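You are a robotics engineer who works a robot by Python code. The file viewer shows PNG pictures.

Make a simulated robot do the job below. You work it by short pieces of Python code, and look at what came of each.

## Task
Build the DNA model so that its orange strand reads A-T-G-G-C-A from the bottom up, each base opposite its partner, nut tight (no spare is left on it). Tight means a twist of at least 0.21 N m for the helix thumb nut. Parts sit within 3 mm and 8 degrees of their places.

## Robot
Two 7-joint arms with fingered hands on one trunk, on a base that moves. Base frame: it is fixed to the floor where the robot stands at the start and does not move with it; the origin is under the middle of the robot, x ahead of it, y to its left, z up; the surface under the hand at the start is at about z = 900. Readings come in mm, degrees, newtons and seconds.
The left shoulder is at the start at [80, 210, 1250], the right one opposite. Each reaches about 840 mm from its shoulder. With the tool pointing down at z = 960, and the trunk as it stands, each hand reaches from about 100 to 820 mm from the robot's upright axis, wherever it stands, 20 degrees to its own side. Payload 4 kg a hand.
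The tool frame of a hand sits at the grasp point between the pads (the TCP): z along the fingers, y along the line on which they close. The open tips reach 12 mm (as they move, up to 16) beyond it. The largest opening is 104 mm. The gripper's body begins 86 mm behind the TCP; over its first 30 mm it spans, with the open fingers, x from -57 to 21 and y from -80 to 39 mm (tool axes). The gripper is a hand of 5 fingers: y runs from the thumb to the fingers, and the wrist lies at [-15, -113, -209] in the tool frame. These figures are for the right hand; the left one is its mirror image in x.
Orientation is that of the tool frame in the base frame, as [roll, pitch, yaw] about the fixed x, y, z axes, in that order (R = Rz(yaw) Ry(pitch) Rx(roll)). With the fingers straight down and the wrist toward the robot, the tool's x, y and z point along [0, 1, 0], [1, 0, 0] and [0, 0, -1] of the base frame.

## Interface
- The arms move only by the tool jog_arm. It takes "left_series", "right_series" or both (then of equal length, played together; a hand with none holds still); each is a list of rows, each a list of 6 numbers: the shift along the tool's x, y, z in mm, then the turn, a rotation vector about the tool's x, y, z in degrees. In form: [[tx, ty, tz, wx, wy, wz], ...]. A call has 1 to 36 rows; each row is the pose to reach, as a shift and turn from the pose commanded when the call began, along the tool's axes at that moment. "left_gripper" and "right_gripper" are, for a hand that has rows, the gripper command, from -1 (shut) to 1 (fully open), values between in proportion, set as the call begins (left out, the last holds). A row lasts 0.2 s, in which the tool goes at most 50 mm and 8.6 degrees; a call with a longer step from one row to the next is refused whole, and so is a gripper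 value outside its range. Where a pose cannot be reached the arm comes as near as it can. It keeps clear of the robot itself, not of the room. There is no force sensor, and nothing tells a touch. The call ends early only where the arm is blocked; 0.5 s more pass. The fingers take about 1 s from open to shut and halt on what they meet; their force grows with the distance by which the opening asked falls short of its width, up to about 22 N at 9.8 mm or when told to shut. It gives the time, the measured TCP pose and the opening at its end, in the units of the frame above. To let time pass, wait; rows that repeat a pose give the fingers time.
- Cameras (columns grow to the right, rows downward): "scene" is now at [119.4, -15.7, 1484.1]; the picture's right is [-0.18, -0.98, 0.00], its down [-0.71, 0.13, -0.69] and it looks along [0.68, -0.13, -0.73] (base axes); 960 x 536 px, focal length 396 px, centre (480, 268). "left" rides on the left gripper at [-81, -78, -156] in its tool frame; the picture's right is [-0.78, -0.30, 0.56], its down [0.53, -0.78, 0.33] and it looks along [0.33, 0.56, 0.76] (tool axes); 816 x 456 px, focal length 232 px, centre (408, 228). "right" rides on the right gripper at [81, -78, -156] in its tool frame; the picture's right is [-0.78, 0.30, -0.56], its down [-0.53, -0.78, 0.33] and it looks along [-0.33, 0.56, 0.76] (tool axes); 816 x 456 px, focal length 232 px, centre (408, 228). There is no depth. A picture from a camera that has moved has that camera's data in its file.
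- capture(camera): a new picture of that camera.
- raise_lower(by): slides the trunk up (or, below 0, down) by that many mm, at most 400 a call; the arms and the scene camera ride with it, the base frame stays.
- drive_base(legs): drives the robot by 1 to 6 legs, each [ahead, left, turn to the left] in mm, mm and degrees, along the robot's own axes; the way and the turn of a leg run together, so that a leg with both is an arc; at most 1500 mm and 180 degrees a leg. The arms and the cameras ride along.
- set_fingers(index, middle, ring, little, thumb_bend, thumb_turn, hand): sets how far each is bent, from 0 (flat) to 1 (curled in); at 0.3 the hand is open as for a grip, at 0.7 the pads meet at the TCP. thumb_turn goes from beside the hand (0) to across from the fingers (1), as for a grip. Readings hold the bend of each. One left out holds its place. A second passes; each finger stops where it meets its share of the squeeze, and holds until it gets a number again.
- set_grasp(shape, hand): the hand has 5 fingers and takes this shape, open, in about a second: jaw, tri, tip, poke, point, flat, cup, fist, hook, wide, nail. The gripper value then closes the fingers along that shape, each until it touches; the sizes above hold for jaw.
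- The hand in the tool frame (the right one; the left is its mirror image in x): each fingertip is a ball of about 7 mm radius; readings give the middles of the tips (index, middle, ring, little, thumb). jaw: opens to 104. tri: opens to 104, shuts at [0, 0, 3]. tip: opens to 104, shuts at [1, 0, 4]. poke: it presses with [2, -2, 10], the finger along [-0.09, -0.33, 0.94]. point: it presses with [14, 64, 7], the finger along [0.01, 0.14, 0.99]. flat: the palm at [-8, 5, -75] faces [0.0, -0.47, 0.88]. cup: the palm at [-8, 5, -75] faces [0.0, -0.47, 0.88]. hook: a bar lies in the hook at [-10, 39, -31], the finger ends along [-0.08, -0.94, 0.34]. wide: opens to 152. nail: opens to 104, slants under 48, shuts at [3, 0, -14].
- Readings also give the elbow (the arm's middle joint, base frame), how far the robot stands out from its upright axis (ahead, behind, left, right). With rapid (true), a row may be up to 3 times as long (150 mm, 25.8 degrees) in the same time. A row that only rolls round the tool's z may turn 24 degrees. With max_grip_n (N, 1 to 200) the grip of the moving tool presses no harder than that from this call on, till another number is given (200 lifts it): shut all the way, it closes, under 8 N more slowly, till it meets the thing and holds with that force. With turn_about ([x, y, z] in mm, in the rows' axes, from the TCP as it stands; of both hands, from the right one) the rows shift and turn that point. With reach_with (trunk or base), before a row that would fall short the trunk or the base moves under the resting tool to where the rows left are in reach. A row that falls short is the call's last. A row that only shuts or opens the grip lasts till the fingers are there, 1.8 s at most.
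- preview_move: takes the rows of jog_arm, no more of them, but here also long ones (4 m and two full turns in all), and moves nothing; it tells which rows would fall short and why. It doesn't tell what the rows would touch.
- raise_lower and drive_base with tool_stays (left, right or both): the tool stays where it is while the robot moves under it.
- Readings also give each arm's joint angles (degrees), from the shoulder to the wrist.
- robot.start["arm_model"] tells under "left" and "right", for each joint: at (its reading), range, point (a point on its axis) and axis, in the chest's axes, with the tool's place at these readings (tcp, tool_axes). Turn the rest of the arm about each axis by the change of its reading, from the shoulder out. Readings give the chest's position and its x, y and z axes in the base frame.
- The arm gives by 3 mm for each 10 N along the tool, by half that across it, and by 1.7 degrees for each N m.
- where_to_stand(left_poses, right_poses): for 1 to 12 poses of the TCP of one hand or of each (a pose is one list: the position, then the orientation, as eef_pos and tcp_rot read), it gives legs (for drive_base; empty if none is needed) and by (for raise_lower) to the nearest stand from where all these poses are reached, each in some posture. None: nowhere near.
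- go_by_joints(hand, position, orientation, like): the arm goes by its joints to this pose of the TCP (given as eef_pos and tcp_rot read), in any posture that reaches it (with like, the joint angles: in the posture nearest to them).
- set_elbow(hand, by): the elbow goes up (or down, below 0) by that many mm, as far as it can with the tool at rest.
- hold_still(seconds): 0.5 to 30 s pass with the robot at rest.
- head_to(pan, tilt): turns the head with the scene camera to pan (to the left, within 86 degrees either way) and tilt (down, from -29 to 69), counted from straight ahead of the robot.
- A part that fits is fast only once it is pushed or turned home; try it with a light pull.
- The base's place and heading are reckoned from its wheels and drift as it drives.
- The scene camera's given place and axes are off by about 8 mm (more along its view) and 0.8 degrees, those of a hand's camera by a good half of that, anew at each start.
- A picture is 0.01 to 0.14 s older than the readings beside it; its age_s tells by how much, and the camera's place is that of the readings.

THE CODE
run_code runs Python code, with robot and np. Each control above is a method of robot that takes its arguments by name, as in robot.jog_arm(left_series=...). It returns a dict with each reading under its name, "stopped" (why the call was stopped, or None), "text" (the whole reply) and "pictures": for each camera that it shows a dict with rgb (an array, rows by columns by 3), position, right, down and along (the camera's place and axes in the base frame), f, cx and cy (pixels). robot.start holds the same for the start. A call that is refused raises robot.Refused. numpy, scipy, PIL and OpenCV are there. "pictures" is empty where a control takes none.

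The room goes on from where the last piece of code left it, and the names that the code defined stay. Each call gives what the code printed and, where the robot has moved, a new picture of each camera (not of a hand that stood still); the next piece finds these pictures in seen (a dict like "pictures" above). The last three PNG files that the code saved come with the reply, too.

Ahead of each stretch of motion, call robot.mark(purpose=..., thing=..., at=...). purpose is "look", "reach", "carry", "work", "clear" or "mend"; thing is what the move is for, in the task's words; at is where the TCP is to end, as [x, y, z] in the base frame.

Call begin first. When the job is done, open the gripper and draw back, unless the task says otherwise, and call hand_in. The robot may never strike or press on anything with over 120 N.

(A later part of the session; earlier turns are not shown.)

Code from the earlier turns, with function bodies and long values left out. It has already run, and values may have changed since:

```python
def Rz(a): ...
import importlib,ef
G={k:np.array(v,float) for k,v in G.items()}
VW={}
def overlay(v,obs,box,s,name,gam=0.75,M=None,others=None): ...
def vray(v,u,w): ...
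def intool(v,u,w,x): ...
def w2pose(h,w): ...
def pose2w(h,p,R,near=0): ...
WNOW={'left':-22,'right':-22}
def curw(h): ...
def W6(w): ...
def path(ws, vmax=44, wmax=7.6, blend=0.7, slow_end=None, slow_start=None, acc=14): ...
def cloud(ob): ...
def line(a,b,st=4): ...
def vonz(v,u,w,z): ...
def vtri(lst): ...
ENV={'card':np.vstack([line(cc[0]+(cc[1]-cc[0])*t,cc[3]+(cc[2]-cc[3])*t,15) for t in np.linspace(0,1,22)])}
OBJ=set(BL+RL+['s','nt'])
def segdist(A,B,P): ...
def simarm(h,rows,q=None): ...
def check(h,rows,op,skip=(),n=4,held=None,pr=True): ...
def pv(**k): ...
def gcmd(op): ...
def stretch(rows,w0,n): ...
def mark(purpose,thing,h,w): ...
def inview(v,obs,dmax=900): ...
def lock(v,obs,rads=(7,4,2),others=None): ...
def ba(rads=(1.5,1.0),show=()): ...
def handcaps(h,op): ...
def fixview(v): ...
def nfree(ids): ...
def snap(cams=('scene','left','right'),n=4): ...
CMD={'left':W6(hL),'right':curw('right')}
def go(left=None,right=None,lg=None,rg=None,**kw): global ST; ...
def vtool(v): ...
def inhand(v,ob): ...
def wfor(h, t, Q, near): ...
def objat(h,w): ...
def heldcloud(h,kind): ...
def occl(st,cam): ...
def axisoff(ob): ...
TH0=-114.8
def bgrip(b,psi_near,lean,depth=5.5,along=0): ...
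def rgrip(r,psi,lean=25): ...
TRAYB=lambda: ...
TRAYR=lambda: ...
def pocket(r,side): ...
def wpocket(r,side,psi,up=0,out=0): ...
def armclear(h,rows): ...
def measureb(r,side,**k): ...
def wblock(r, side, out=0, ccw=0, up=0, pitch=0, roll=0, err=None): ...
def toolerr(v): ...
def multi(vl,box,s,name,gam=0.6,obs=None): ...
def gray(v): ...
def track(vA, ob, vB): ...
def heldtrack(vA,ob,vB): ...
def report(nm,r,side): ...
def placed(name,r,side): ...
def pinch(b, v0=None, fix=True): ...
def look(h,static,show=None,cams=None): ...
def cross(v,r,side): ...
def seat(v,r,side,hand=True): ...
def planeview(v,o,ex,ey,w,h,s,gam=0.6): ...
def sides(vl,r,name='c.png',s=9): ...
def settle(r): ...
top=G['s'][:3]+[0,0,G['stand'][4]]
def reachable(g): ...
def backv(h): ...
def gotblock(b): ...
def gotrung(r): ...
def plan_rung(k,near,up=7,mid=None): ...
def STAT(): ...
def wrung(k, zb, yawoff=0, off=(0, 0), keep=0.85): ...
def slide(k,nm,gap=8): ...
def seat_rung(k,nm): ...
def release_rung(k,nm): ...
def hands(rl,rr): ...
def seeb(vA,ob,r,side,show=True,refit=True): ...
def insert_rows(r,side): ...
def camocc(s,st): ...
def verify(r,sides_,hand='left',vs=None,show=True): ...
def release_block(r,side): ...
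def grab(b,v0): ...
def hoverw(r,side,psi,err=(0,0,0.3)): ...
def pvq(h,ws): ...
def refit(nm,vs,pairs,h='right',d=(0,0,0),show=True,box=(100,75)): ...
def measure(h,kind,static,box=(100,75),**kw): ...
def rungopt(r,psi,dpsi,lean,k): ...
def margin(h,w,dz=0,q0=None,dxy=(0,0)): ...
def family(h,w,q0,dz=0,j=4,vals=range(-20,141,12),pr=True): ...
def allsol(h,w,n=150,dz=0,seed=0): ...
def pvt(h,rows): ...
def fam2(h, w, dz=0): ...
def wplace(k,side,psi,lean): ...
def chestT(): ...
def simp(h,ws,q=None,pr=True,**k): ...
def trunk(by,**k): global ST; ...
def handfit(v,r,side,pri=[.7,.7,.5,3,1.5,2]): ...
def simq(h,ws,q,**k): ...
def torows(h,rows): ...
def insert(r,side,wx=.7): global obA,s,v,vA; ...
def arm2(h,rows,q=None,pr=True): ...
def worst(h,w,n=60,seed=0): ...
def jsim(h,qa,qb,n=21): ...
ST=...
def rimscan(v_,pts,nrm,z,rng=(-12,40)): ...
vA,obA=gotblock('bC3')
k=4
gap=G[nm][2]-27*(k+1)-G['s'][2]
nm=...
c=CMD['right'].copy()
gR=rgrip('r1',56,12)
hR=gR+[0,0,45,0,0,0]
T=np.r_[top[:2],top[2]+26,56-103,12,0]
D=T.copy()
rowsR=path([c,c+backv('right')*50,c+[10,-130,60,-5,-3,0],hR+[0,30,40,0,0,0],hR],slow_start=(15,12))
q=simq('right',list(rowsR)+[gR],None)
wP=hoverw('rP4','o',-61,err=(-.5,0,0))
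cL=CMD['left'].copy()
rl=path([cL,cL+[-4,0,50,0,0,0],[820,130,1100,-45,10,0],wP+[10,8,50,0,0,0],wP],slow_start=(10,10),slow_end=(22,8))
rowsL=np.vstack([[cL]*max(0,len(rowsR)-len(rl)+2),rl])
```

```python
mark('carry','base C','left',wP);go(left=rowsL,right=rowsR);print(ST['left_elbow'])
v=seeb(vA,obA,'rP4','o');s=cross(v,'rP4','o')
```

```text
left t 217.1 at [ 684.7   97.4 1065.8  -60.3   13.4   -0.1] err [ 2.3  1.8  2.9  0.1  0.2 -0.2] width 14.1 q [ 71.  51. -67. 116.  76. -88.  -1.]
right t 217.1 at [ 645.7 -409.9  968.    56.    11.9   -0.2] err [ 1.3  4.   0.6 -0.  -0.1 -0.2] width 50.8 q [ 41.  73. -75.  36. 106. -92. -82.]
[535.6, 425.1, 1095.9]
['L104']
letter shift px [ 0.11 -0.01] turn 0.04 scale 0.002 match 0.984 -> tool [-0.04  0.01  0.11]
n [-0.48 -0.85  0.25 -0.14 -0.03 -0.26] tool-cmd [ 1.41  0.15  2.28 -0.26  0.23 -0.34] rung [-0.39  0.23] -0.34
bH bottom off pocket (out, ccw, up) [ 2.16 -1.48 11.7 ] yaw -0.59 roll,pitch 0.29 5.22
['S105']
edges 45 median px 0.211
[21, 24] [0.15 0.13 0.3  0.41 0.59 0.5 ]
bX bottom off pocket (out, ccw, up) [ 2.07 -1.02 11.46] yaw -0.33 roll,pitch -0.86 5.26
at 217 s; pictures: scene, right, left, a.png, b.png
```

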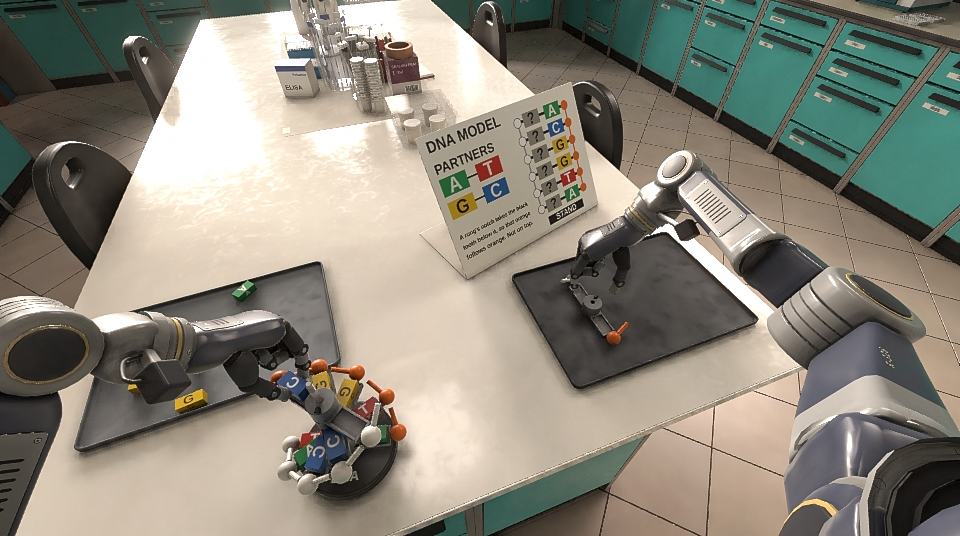

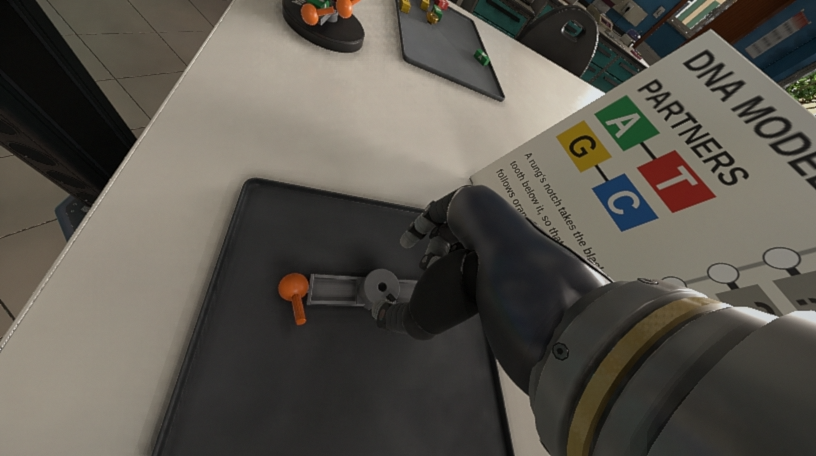

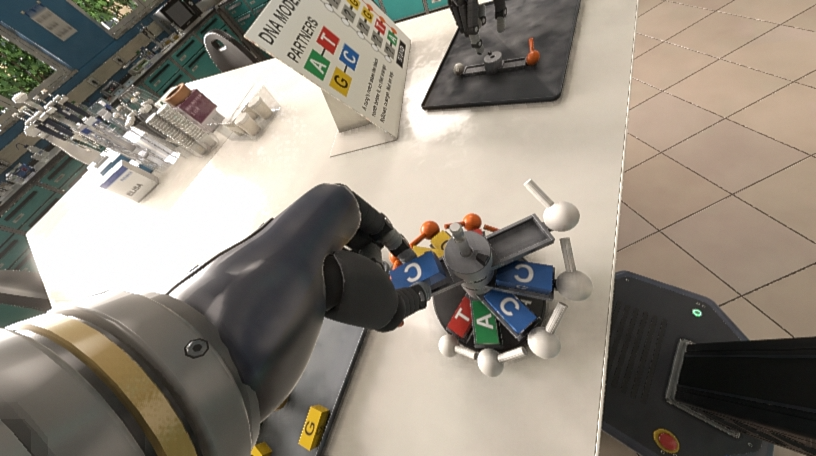

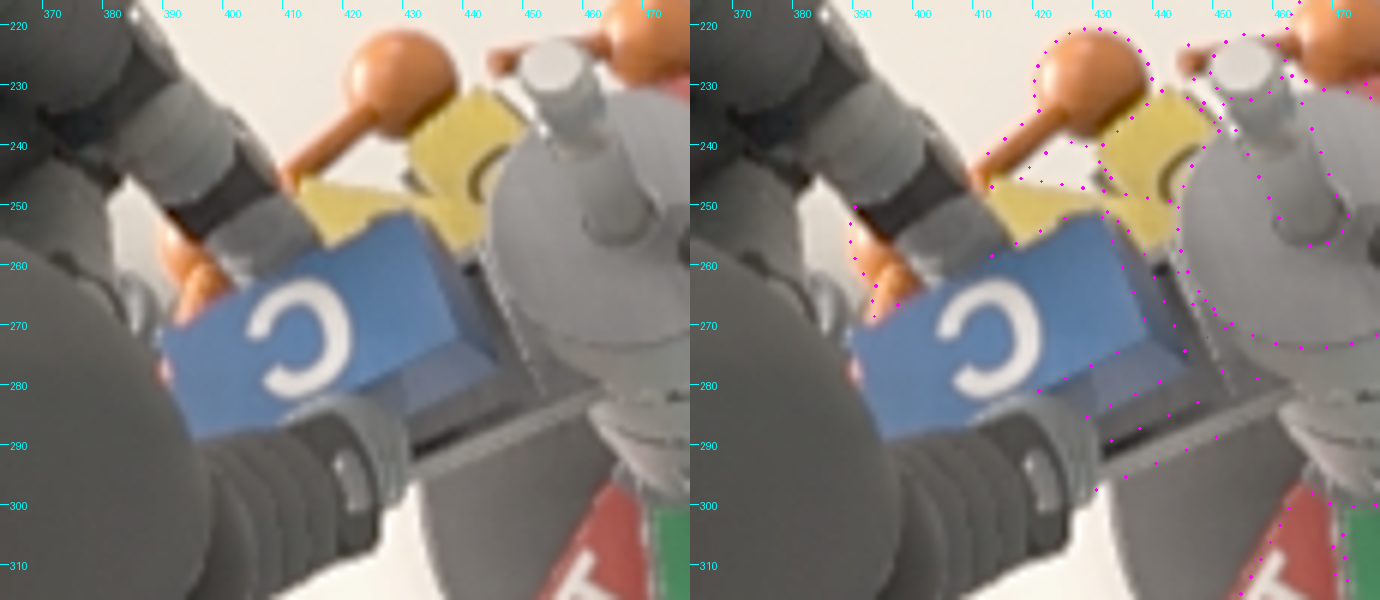

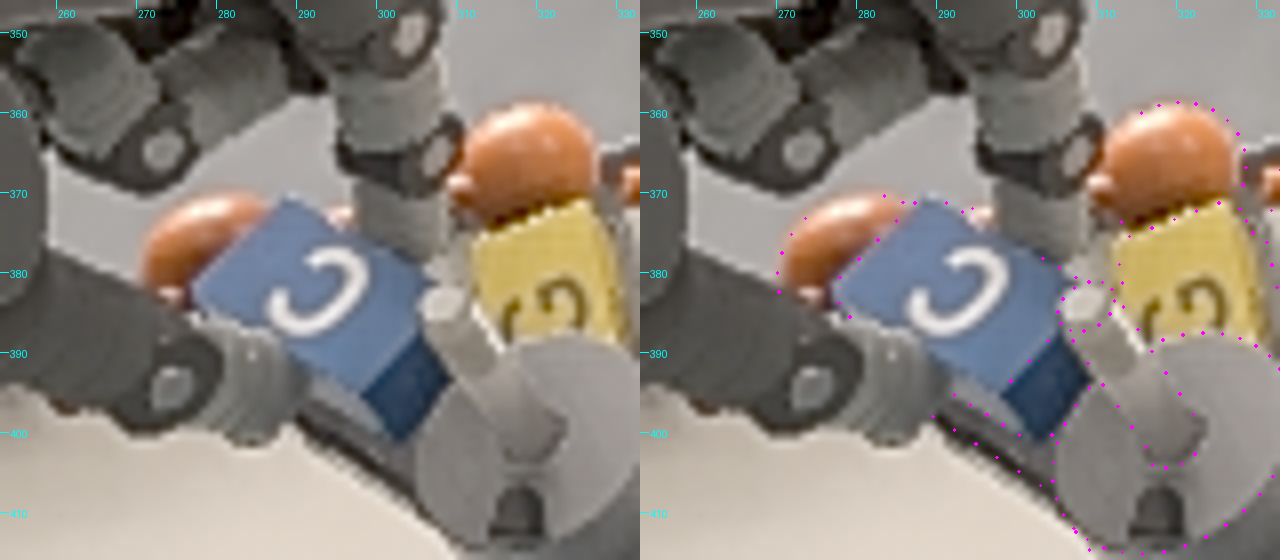

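```python
insert('rP4','o',.7)
```

```text
[[ -3.5  -0.5  -3.9   0.4  -0.2  -0.5]
 [ -3.1  -0.3 -12.2   0.4  -5.2  -0.6]]
preview: ok
left t 218.8 at [ 680.2   97.3 1052.9  -59.8    7.8   -0.5] err [ 1.   2.   2.3  0.2 -0.2 -0. ] width 14.1 q [ 73.  50. -72. 121.  69. -86.  -1.]
['L106']
letter shift px [-1.05 -0.03] turn -2.38 scale -0.008 match 0.994 -> tool [ 0.37  0.02 -1.  ]
n [-0.03 -0.19 -0.18 -0.11 -0.08 -0.06] tool-cmd [-0.01  1.27  1.69  0.1  -0.04 -0.08] rung [-0.39  0.23] -0.34
bH bottom off pocket (out, ccw, up) [ 0.16  1.71 -0.45] yaw 0.36 roll,pitch -0.26 -0.27
['S107']
rung moved [ 1.    0.41  0.41 -0.03  0.3   3.87] n [ 0.08 -0.43  0.44 -0.12  0.09 -0.12]
block bottom in rung frame (out,ccw,up) [0.22 0.83 2.02] tilt [-3.36  1.78  0.  ]
at 219 s; pictures: scene, left, a.png, b.png
```

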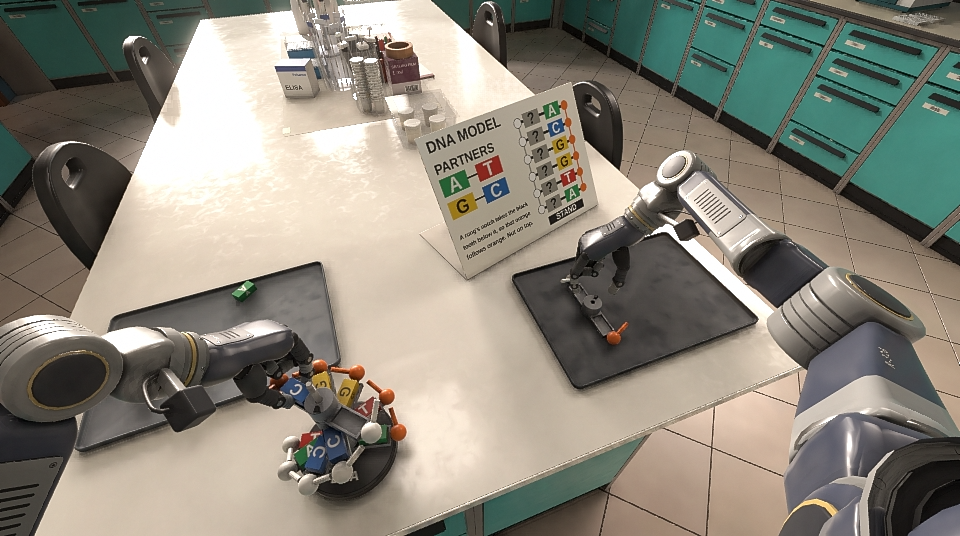

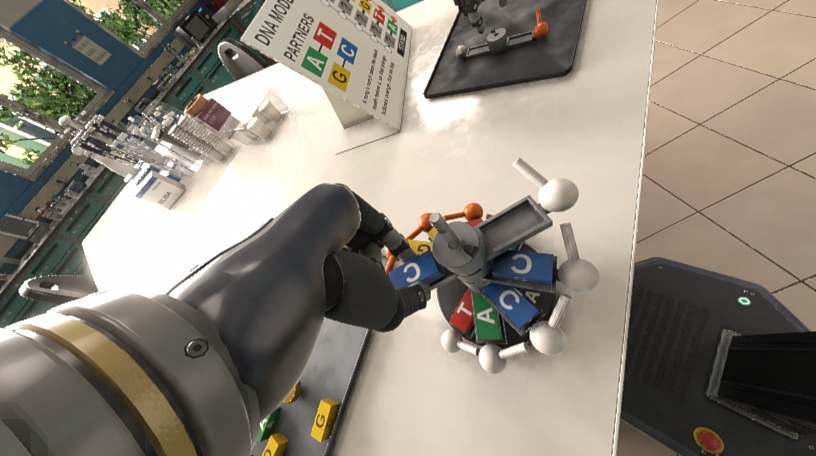

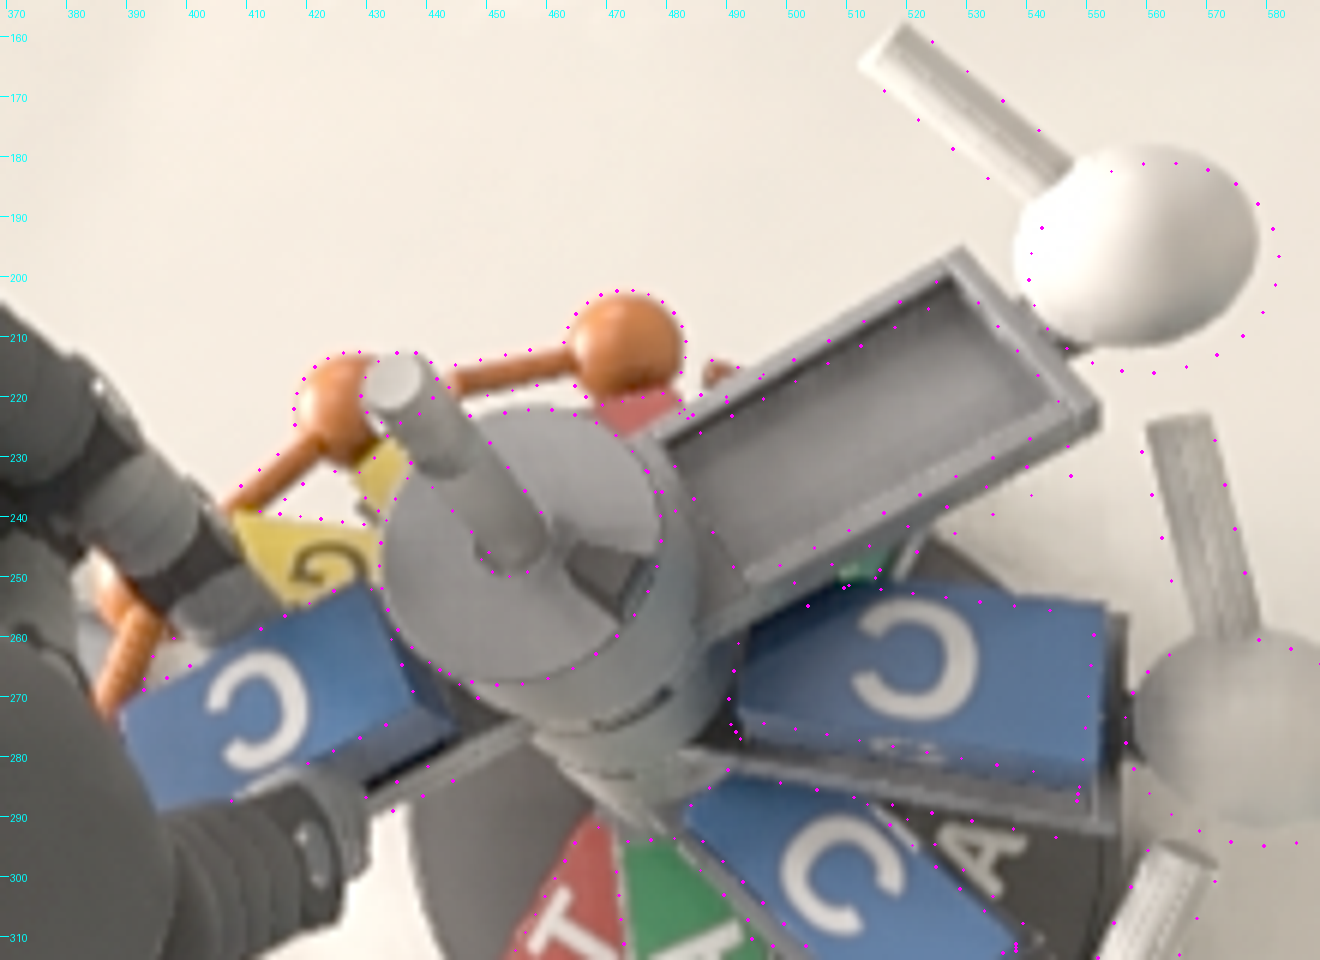

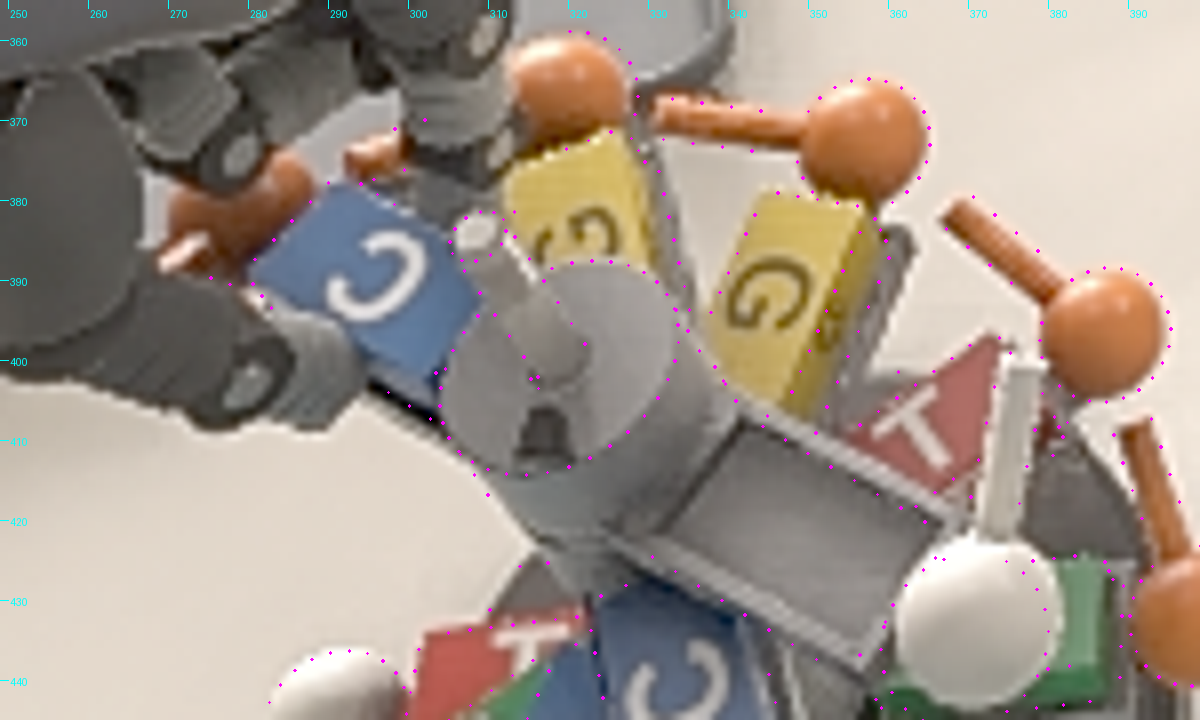

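```python
def refit_seat(v,s,r,side,y0=0,lowr=()):
    G['rX']=W6(G[r]).copy();G['rX'][3]+=y0;low=[o for o in OBJ if o.startswith('rP') and o!=r];oth=['s','rX','bH']+low+[o for o in OBJ if o.startswith('bP')]
    pp=[(s,o) for o in ['s']+low+inview(s,TRAYB()+TRAYR(),1000)]+[(v,o) for o in ['s']+low+inview(v,TRAYB(),450)]
    fr=nfree([s['id'],v['id']]);fr['rX']=([.6,.6,1,3,2,2],G['rX'].copy())
    for o in lowr:G[o]=W6(G[o]);fr[o]=([.3,.3,.2,2,.3,.3],G[o].copy())
    ef.fit(G,pp+[(s,'rX'),(v,'rX')],fr,rads=(4,3,2,1.2),others=oth,verbose=False)
    G['bH']=objat('left',pose2w('left',*vtool(v),WNOW['left']))
    print('rung moved',G['rX']-W6(G[r]),'n',G['n_'+v['id']],{o:round(G[o][3]-TH0-36*int(o[2]),2) for o in lowr})
    G['bX']=G['bH'].copy();oth2=[o if o!='bH' else 'bX' for o in oth]
    ef.fit(G,[(s,'bX'),(v,'bX')],{'bX':([.7,.7,.7,3,2,2],G['bH'].copy())},rads=(2.5,1.2),others=oth2,verbose=False)
    t,Q=ef.pose6(G['rX']);sg=1 if side=='o' else -1
    for b in('bH','bX'):
        tb,Qb=ef.pose6(G[b]);print(b,'bottom in rung frame (out,ccw,up)',Q.T@(tb+Qb@[0,0,-16]-t)*[sg,sg,1]-[41,0,-22],'tilt',Q.T@Qb[:,2]*57.3*[sg,sg,0],'yaw',round((G[b][3]-G['rX'][3]+90)%180-90,1))
    u=ef.pj(v,ef.campose(v,G),G['rX'][:3]);overlay(v,oth2,(u[0]-85,u[1]-90,u[0]+135,u[1]+70),6,'a.png',gam=0.6)
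    u=ef.pj(s,ef.campose(s,G),G['rX'][:3]);overlay(s,oth2,(u[0]-70,u[1]-45,u[0]+80,u[1]+45),8,'b.png',gam=0.6)
G['rP3'][3]+=1.5;refit_seat(v,s,'rP4','o',2.5,['rP3','rP2'])
```

```text
rung moved [ 1.43 -0.08  1.04  1.93 -0.72  2.99] n [ 0.27 -0.64  0.19 -0.13  0.02 -0.04] {'rP3': np.float64(0.49), 'rP2': np.float64(0.78)}
bH bottom in rung frame (out,ccw,up) [0.14 0.25 0.96] tilt [-3.11  0.63  0.  ] yaw -1.6
bX bottom in rung frame (out,ccw,up) [0.02 0.37 0.71] tilt [-1.76 -0.79  0.  ] yaw -1.1
at 219 s; pictures: a.png, b.png
```

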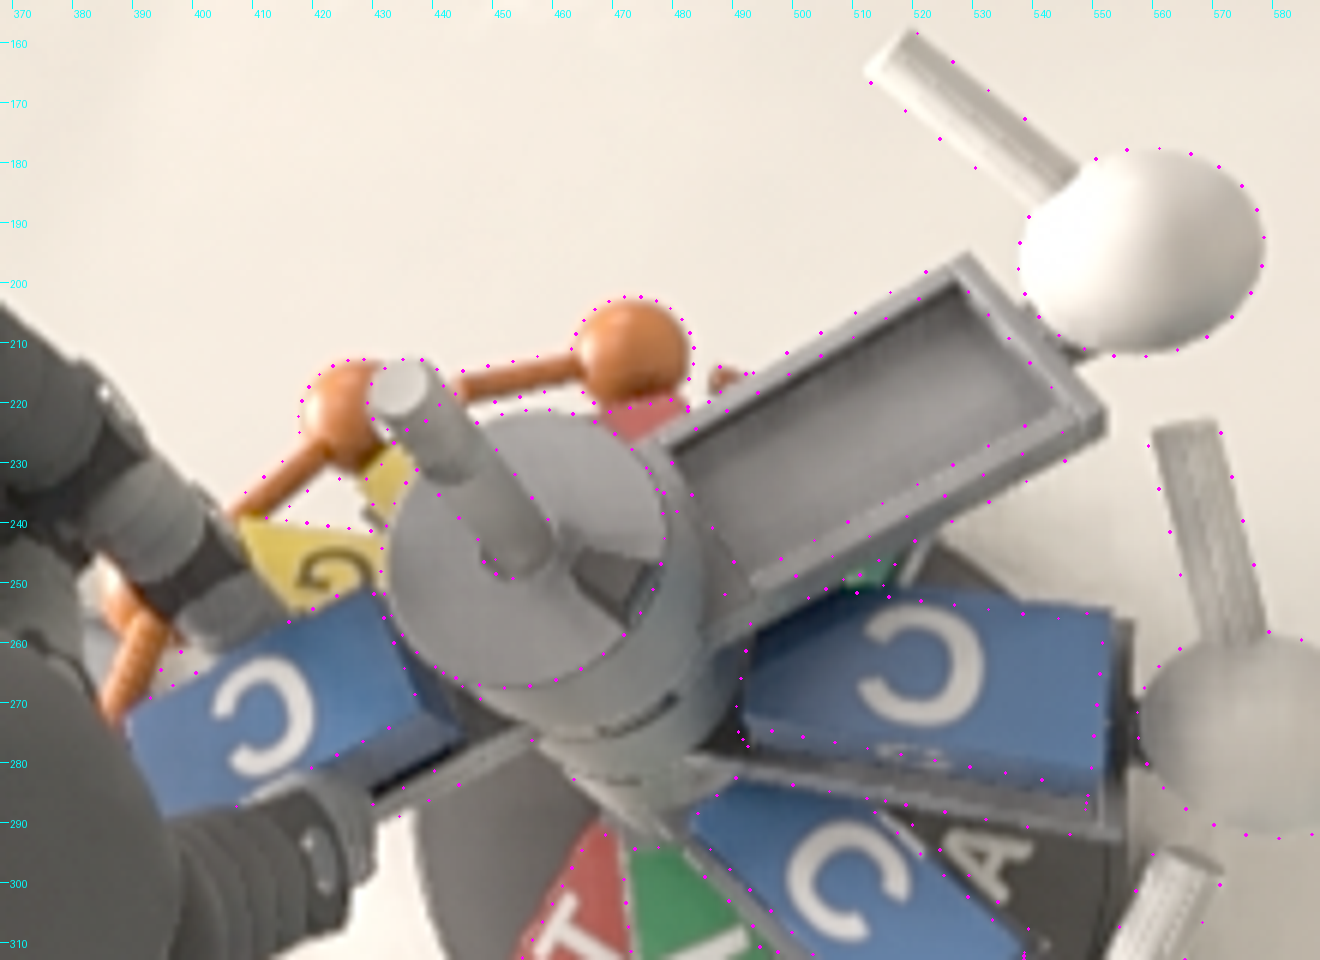

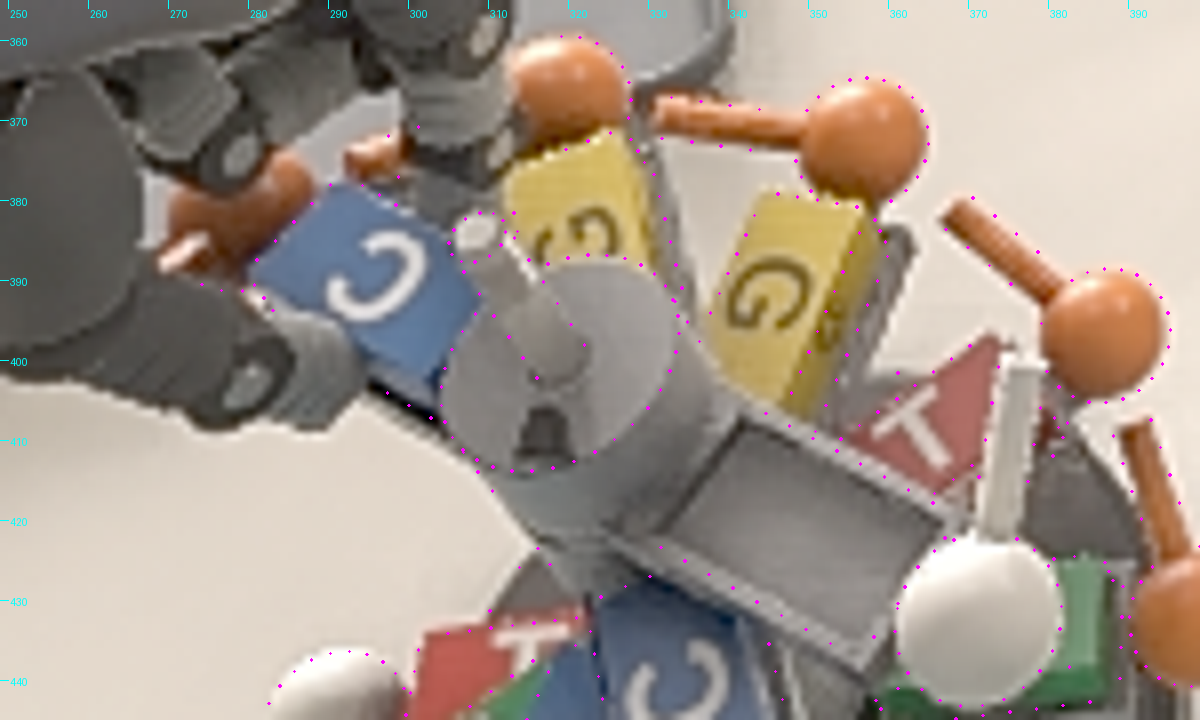

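```python
G['rP4'][3]=G['rX'][3];release_block('rP4','o')
c=CMD['left'].copy()
for ln in(-4,-8,-12,-16):
    k4w=wplace(4,'w',-60,ln);print(ln,check('left',[k4w,k4w-[0,0,5,0,0,0]],30,pr=False,n=3))
for b,ps in(('bG2',-4),('bG1',-14)):
  for ln in(-8,-14):
    g=bgrip(b,ps,ln,4.8);print(b,ln,check('left',[g+[0,0,20,0,0,0],g],28,pr=False,n=4))
    ws=[c,c+backv('left')*45,g+[-30,-20,80,-15,0,0],g];q=simq('left',ws,None)
    k4w=wplace(4,'w',-60,ln-5);ws2=[g,g+[0,0,60,0,0,0],[680,150,1125,-45,ln,0],k4w+[5,25,65,0,0,0],k4w];q=simq('left',ws2,q)
    ga=bgrip('bA4',32,5,4.8);ws3=[k4w,k4w+[0,20,70,0,0,0],[760,150,1120,-30,0,0],ga+[0,0,60,0,0,0],ga];simq('left',ws3,q)
    print(pvq('left',ws[1:]+ws2[1:]),pvq('left',ws[1:]+ws2[1:]+ws3[1:]))
```

```text
left t 220.3 at [ 678.8   97.  1051.6  -60.1    8.1   -0.4] err [-0.4  1.7  1.  -0.1  0.1  0.1] width 31.0 q [ 73.  50. -72. 121.  69. -86.  -1.]
-4 [('s', (-6.2, 'lit', 1)), ('rP4', (5.7, 'itip', 1)), ('bP3w', (14.9, 'ttip', 1))]
-8 [('s', (-2.6, 'lit', 1)), ('rP4', (5.7, 'itip', 1)), ('bP3w', (15.0, 'ttip', 1))]
-12 [('s', (0.9, 'lit', 1)), ('rP4', (5.7, 'itip', 1)), ('bP3w', (15.0, 'ttip', 1))]
-16 [('s', (4.8, 'lit', 1)), ('rP4', (5.7, 'itip', 1)), ('bP3w', (15.0, 'ttip', 1))]
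bG2 -8 [('trayL', (-0.2, 'ttip', 1)), ('bG2', (3.6, 'ttip', 1)), ('table', (5.1, 'itip', 1)), ('nt', (20.9, 'idx', 1))]
  n 12 err 0.0 marg 24.7 min|q6| 70 max step 8 end [ 79.  40. -79.  95.  18. -70.  23.] [ 486.  411. 1056.]
  n 14 err 0.1 marg 5.1 min|q6| 71 max step 10 end [ 53.  56. -85. 141.  37. -95.  29.] [ 603.  386. 1122.]
  n 18 err 0.1 marg 5.1 min|q6| 57 max step 16 end [ 20.  67. -56.  23.  19. -57.  67.] [ 672.  247. 1163.]
ok ok
bG2 -14 [('trayL', (-0.2, 'ttip', 1)), ('bG2', (3.6, 'ttip', 1)), ('table', (5.0, 'itip', 1)), ('rP4', (19.2, 'cam', 1))]
  n 12 err 0.0 marg 25.6 min|q6| 73 max step 8 end [ 76.  41. -81.  95.  12. -73.  26.] [ 497.  411. 1061.]
  n 14 err 0.1 marg 3.5 min|q6| 74 max step 11 end [  47.   58.  -89.  142.   30. -100.   32.] [ 620.  368. 1129.]
  n 18 err 0.1 marg 3.6 min|q6| 58 max step 17 end [ 19.  67. -54.  23.  17. -58.  66.] [ 671.  245. 1160.]
ok body|6.0 
bG1 -8 [('bA2', (-6.4, 'itip', 1)), ('bG1', (3.6, 'ttip', 1)), ('table', (5.0, 'itip', 1)), ('bT1', (36.6, 'ring', 1))]
  n 13 err 0.0 marg 26.8 min|q6| 58 max step 6 end [ 72.  50. -67.  73.  39. -58.  -3.] [ 529.  425. 1089.]
  n 16 err 0.1 marg 5.1 min|q6| 59 max step 10 end [ 53.  58. -86. 141.  38. -94.  30.] [ 605.  389. 1127.]
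  n 18 err 0.1 marg 5.1 min|q6| 57 max step 16 end [ 20.  67. -57.  23.  20. -57.  67.] [ 673.  247. 1164.]
ok ok
bG1 -14 [('bA2', (-6.5, 'idx', 1)), ('bG1', (3.6, 'ttip', 1)), ('table', (5.0, 'itip', 1)), ('bT1', (40.5, 'ring', 1))]
  n 13 err 0.0 marg 26.8 min|q6| 58 max step 6 end [ 72.  49. -70.  75.  31. -58.   1.] [ 529.  422. 1087.]
  n 16 err 0.1 marg 3.5 min|q6| 59 max step 11 end [ 47.  59. -89. 142.  30. -99.  33.] [ 623.  369. 1134.]
  n 18 err 0.1 marg 3.6 min|q6| 58 max step 17 end [ 19.  67. -55.  23.  18. -58.  66.] [ 671.  245. 1161.]
ok ok
at 220 s; pictures: scene, left
```

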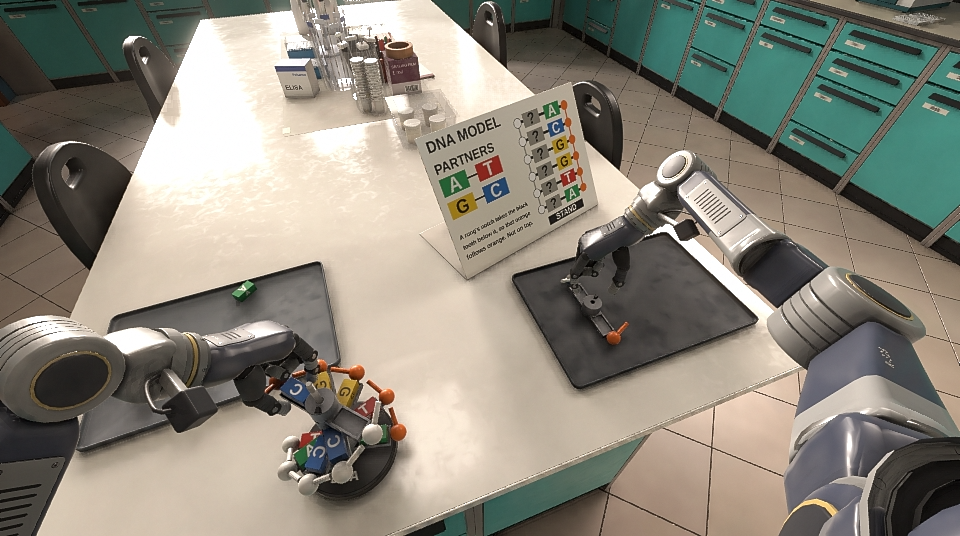

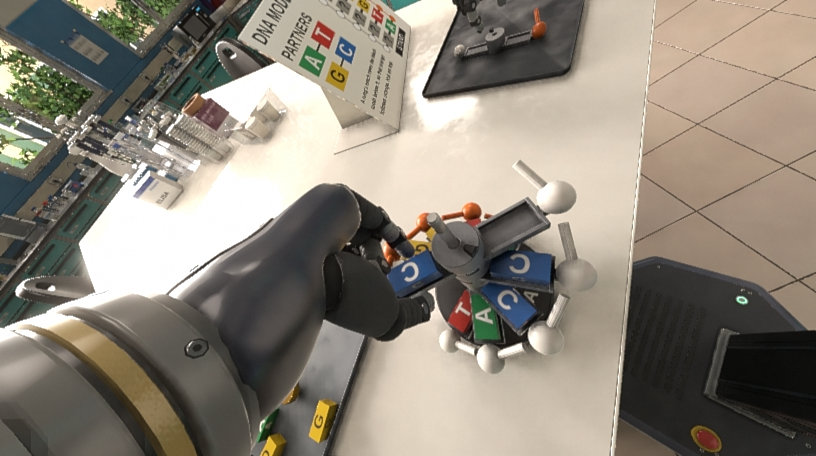

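```python
g=bgrip('bG2',-4,-19,4.6);T=ENV['trayL']
nr=T[(np.linalg.norm(T[:,:2]-g[:2],axis=1)<32)];u=nr[-1]-nr[0];u/=np.linalg.norm(u);nrm=np.array([u[1],-u[0],0]);nrm*=np.sign(nrm@(nr[0]-g[:3]))
print(((nr-g[:3])@Rz(g[3])).round(1)[::3])
for z in(908,912,916):print(z,[(i,np.round(rimscan(VW[i],nr,nrm,z,(-3,25)),1)) for i in('L82','L92','L104','S95','S69') if i in VW])
for wp in ([[740,200,1085,-35,-19,0],[615,150,1092,-55,-20,0]],[[740,190,1080,-45,-19,0],[610,140,1088,-62,-19,0]]):
    k4w=wplace(4,'w',-59,-24)+[0,0,4,0,0,0]
    ws=[c,c+backv('left')*45,g+[-10,0,110,-15,8,0],g+[0,0,40,0,0,0],g];r_=path(ws);check('left',r_,28,n=5);q=simq('left',ws,None)
    ws2=[g,g+[0,0,60,0,0,0]]+wp+[k4w+[-3,14,28,0,3,0],k4w];r_=path(ws2);check('left',r_,20,n=4,skip=('bG2',));q=simq('left',ws2,q)
    ws3=[k4w,k4w+[-8,0,28,0,4,0]]+wp[::-1]+[ga+[0,0,60,0,0,0],ga];simq('left',ws3,q)
    print(pvq('left',ws[1:]+ws2[1:]),pvq('left',ws[1:]+ws2[1:]+ws3[1:]))
```

```text
[[-21.3 -21.9  -6.9]
 [-20.5 -13.   -6.9]
 [-19.6  -4.   -6.9]
 [-18.8   4.9  -6.9]
 [-17.9  13.8  -6.9]
 [-17.   22.7  -6.9]]
908 [('L82', array([10.5,  0.2])), ('L92', array([9.1, 0.3])), ('L104', array([6.6, 4.5])), ('S95', array([9. , 0.4])), ('S69', array([8.5, 1.1]))]
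912 [('L82', array([-2.1,  5.1])), ('L92', array([11.1,  4.6])), ('L104', array([8.7, 5.5])), ('S95', array([-2.,  7.])), ('S69', array([-1.7,  6.6]))]
916 [('L82', array([1.4, 2. ])), ('L92', array([12.4,  6.1])), ('L104', array([-1.3,  6.5])), ('S95', array([0.5, 6. ])), ('S69', array([0.5, 6.2]))]
left 13 rows; near: [('trayL', (0.0, 'ttip', 12)), ('bP4o', (2.9, 'ttip', 0)), ('bG2', (3.5, 'ttip', 12)), ('rP4', (4.6, 'ttip', 2)), ('table', (5.2, 'itip', 12))] ; ik err 0.1 0.0 q [ 74.  43. -84.  95.   9. -75.  29.]
  n 13 err 0.1 marg 26.8 min|q6| 75 max step 11 end [ 74.  43. -84.  95.   9. -75.  29.] [ 509.  414. 1069.]
left 14 rows; near: [('rP4', (7.2, 'idx', 13)), ('trayL', (8.1, 'ttip', 0)), ('s', (9.1, 'idx', 10)), ('table', (13.4, 'itip', 0))] ; ik err 11.3 1.5 q [  41.   62.  -91.  142.   26. -105.   38.]
  n 14 err 11.3 marg 1.0 min|q6| 77 max step 15 end [  41.   64.  -92.  142.   27. -104.   40.] [ 648.  346. 1157.]
  n 19 err 11.2 marg 1.0 min|q6| 57 max step 16 end [ 20.  68. -62.  23.  25. -57.  68.] [ 675.  251. 1169.]
body|47.0 body|20.0
left 13 rows; near: [('trayL', (0.0, 'ttip', 12)), ('bP4o', (2.9, 'ttip', 0)), ('bG2', (3.5, 'ttip', 12)), ('rP4', (4.6, 'ttip', 2)), ('table', (5.2, 'itip', 12))] ; ik err 0.1 0.0 q [ 74.  43. -84.  95.   9. -75.  29.]
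  n 13 err 0.1 marg 26.8 min|q6| 75 max step 11 end [ 74.  43. -84.  95.   9. -75.  29.] [ 509.  414. 1069.]
left 15 rows; near: [('rP4', (7.2, 'idx', 14)), ('trayL', (8.1, 'ttip', 0)), ('s', (9.3, 'idx', 11)), ('table', (13.4, 'itip', 0))] ; ik err 9.8 1.3 q [  41.   62.  -91.  142.   26. -105.   39.]
  n 15 err 9.8 marg 1.0 min|q6| 77 max step 17 end [  40.   64.  -92.  142.   28. -104.   41.] [ 650.  346. 1161.]
  n 20 err 9.0 marg 1.0 min|q6| 57 max step 19 end [ 20.  68. -63.  23.  25. -57.  68.] [ 675.  251. 1170.]
body|28.0 body|6.0
at 220 s; pictures: scene
```

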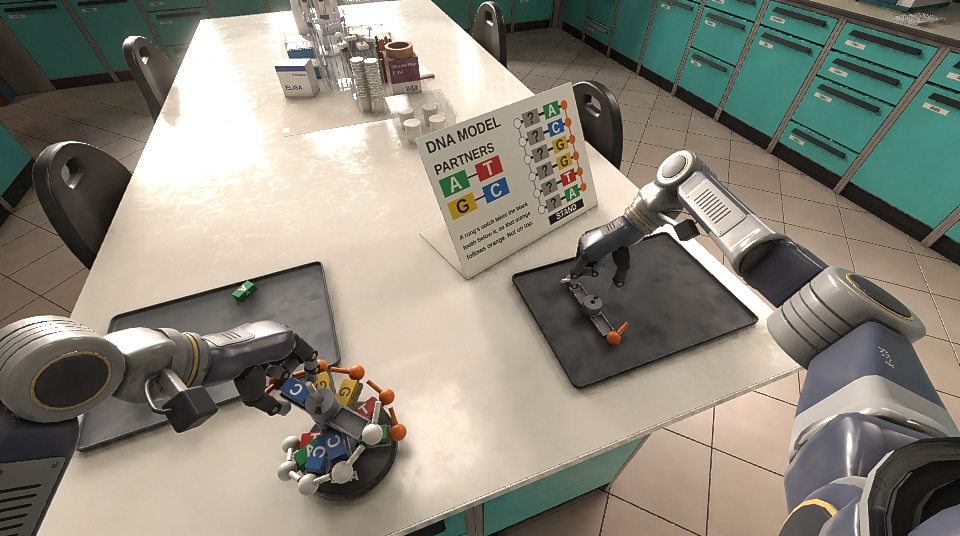

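```python
for ln in(-19,-17):
  g=bgrip('bG2',-4,ln,4.4);g[:3]+=Rz(g[3])@[0.8,0,0]
  for wp in ([[790,160,1095,-25,ln,0],[700,15,1112,-45,ln,0],[622,20,1108,-57,ln-3,0]],[[760,170,1115,-25,ln,0],[660,50,1135,-50,ln,0]]):
    k4w=wplace(4,'w',-59,ln-5)+[0,0,4,0,0,0]
    ws=[c,c+backv('left')*45,g+[-10,0,110,-15,8,0],g+[0,0,40,0,0,0],g];r_=path(ws);q=simq('left',ws,None)
    ws2=[g,g+[0,0,60,0,0,0]]+wp+[k4w+[-2,-3,32,0,0,0],k4w];r_=path(ws2);check('left',r_,20,n=4,skip=('bG2',));q=simq('left',ws2,q)
    ws3=[k4w,k4w+[-8,-5,32,0,4,0]]+wp[::-1][:2]+[ga+[0,0,60,0,0,0],ga];simq('left',ws3,q)
    print(ln,pvq('left',ws[1:]+ws2[1:]),pvq('left',ws[1:]+ws2[1:]+ws3[1:]))
print(check('left',[g],26,pr=False,n=8))
```

```text
n 13 err 0.1 marg 26.8 min|q6| 75 max step 11 end [ 74.  43. -84.  95.   9. -75.  29.] [ 509.  414. 1069.]
left 15 rows; near: [('rP4', (7.2, 'idx', 14)), ('trayL', (9.0, 'ttip', 0)), ('table', (14.2, 'itip', 0)), ('s', (16.9, 'lit', 14))] ; ik err 0.0 0.0 q [  41.   58.  -90.  142.   24. -107.   34.]
  n 15 err 0.0 marg 1.2 min|q6| 77 max step 9 end [  41.   58.  -90.  142.   24. -107.   35.] [ 634.  342. 1131.]
  n 18 err 0.1 marg 1.0 min|q6| 58 max step 14 end [ 19.  67. -53.  23.  16. -58.  66.] [ 670.  244. 1159.]
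-19 ok ok
  n 13 err 0.1 marg 26.8 min|q6| 75 max step 11 end [ 74.  43. -84.  95.   9. -75.  29.] [ 509.  414. 1069.]
left 14 rows; near: [('rP4', (7.2, 'idx', 13)), ('trayL', (9.2, 'ttip', 0)), ('s', (10.2, 'ttip', 10)), ('table', (14.4, 'itip', 0))] ; ik err 0.0 0.0 q [  41.   59.  -90.  142.   25. -106.   36.]
  n 14 err 0.0 marg 1.0 min|q6| 77 max step 10 end [  41.   59.  -90.  142.   25. -106.   36.] [ 638.  343. 1137.]
  n 18 err 0.1 marg 1.0 min|q6| 58 max step 15 end [ 19.  67. -53.  23.  17. -58.  66.] [ 671.  244. 1160.]
-19 ok ok
  n 13 err 0.1 marg 26.8 min|q6| 74 max step 11 end [ 75.  43. -83.  95.  10. -74.  28.] [ 505.  414. 1067.]
left 15 rows; near: [('rP4', (7.8, 'idx', 14)), ('trayL', (9.0, 'ttip', 0)), ('table', (14.2, 'itip', 0)), ('s', (14.9, 'lit', 14))] ; ik err 0.1 0.0 q [  43.   56.  -88.  142.   25. -106.   32.]
  n 15 err 0.0 marg 2.9 min|q6| 76 max step 9 end [  43.   58.  -88.  142.   26. -105.   34.] [ 630.  349. 1129.]
  n 18 err 0.1 marg 2.6 min|q6| 58 max step 14 end [ 19.  67. -53.  23.  17. -58.  66.] [ 671.  244. 1160.]
-17 ok ok
  n 13 err 0.1 marg 26.8 min|q6| 74 max step 11 end [ 75.  43. -83.  95.  10. -74.  28.] [ 505.  414. 1067.]
left 14 rows; near: [('rP4', (7.8, 'idx', 13)), ('trayL', (9.2, 'ttip', 0)), ('s', (10.2, 'ttip', 10)), ('table', (14.4, 'itip', 0))] ; ik err 0.1 0.0 q [  43.   56.  -88.  142.   25. -105.   33.]
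  n 14 err 0.0 marg 2.3 min|q6| 76 max step 10 end [  43.   58.  -89.  142.   26. -105.   35.] [ 631.  350. 1132.]
  n 18 err 0.1 marg 2.2 min|q6| 58 max step 15 end [ 19.  67. -53.  23.  17. -58.  66.] [ 671.  244. 1160.]
-17 ok ok
[('trayL', (0.0, 'ttip', 0)), ('bG2', (1.8, 'ttip', 0)), ('table', (5.4, 'itip', 0)), ('rP4', (14.6, 'cam', 0)), ('nt', (20.4, 'idx', 0)), ('rP3', (31.0, 'cam', 0)), ('bP4o', (42.4, 'cam', 0)), ('bG1', (48.1, 'ring', 0))]
at 220 s; pictures: scene
```

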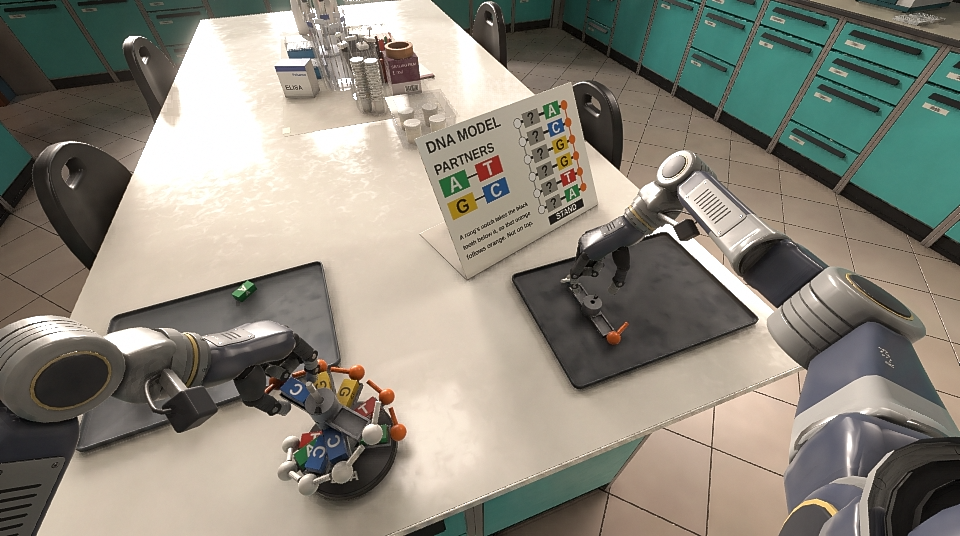

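```python
gL=bgrip('bG2',-4,-17,4.4);gL[:3]+=Rz(gL[3])@[0.8,0,0]
rowsL=path([c,c+backv('left')*50,gL+[-10,0,130,-15,10,0],gL+[0,0,60,0,0,0],gL+[0,0,22,0,0,0]],slow_start=(15,10))
o=check('left',rowsL,30,n=6);print(arm2('left',rowsL,pr=False))
if pv(left=rowsL) and o[0][1][0]>2:
    mark('reach','base G','left',gL);go(left=rowsL);print(ST['left_elbow'])
    (vL0,),pl=look('left',TRAYB());vs=verify('rP4','o',hand=None)
    overlay(vL0,TRAYB(),(340,190,500,330),6,'a.png',gam=.7)
```

```text
left 14 rows; near: [('bP4o', (3.9, 'ttip', 0)), ('rP4', (8.4, 'ttip', 0)), ('bG2', (13.7, 'ttip', 13)), ('bP3o', (19.6, 'itip', 0)), ('trayL', (22.0, 'ttip', 13)), ('rP3', (25.5, 'itip', 0))] ; ik err 0.1 0.0 q [ 74.  46. -83.  97.  14. -77.  29.]
[ 70.67 115.48]
preview: ok
left t 223.6 at [852.7 270.3 937.4  -3.9 -16.9   0.2] err [ 0.6 -0.5 -1.6 -0.1  0.1  0.2] width 31.0 q [ 75.  45. -83.  98.  13. -77.  28.]
[508.8, 420.9, 1076.6]
['L108']
L108 [-0.98  0.99  1.19 -0.02 -0.07 -0.01] tool-cmd [-1.    0.87 -0.68 -0.16  0.05  0.11]
['S109']
rP4 off axis/height [-0.06 -0.33  0.28] yaw-nominal 1.64 tilt [-0.01  0.17]
[29] q4o bottom off pocket (out, ccw, up) [ 0.05 -0.1   0.63] yaw -0.57 roll,pitch 0.82 -0.22
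at 224 s; pictures: scene, left, b.png, a.png
```

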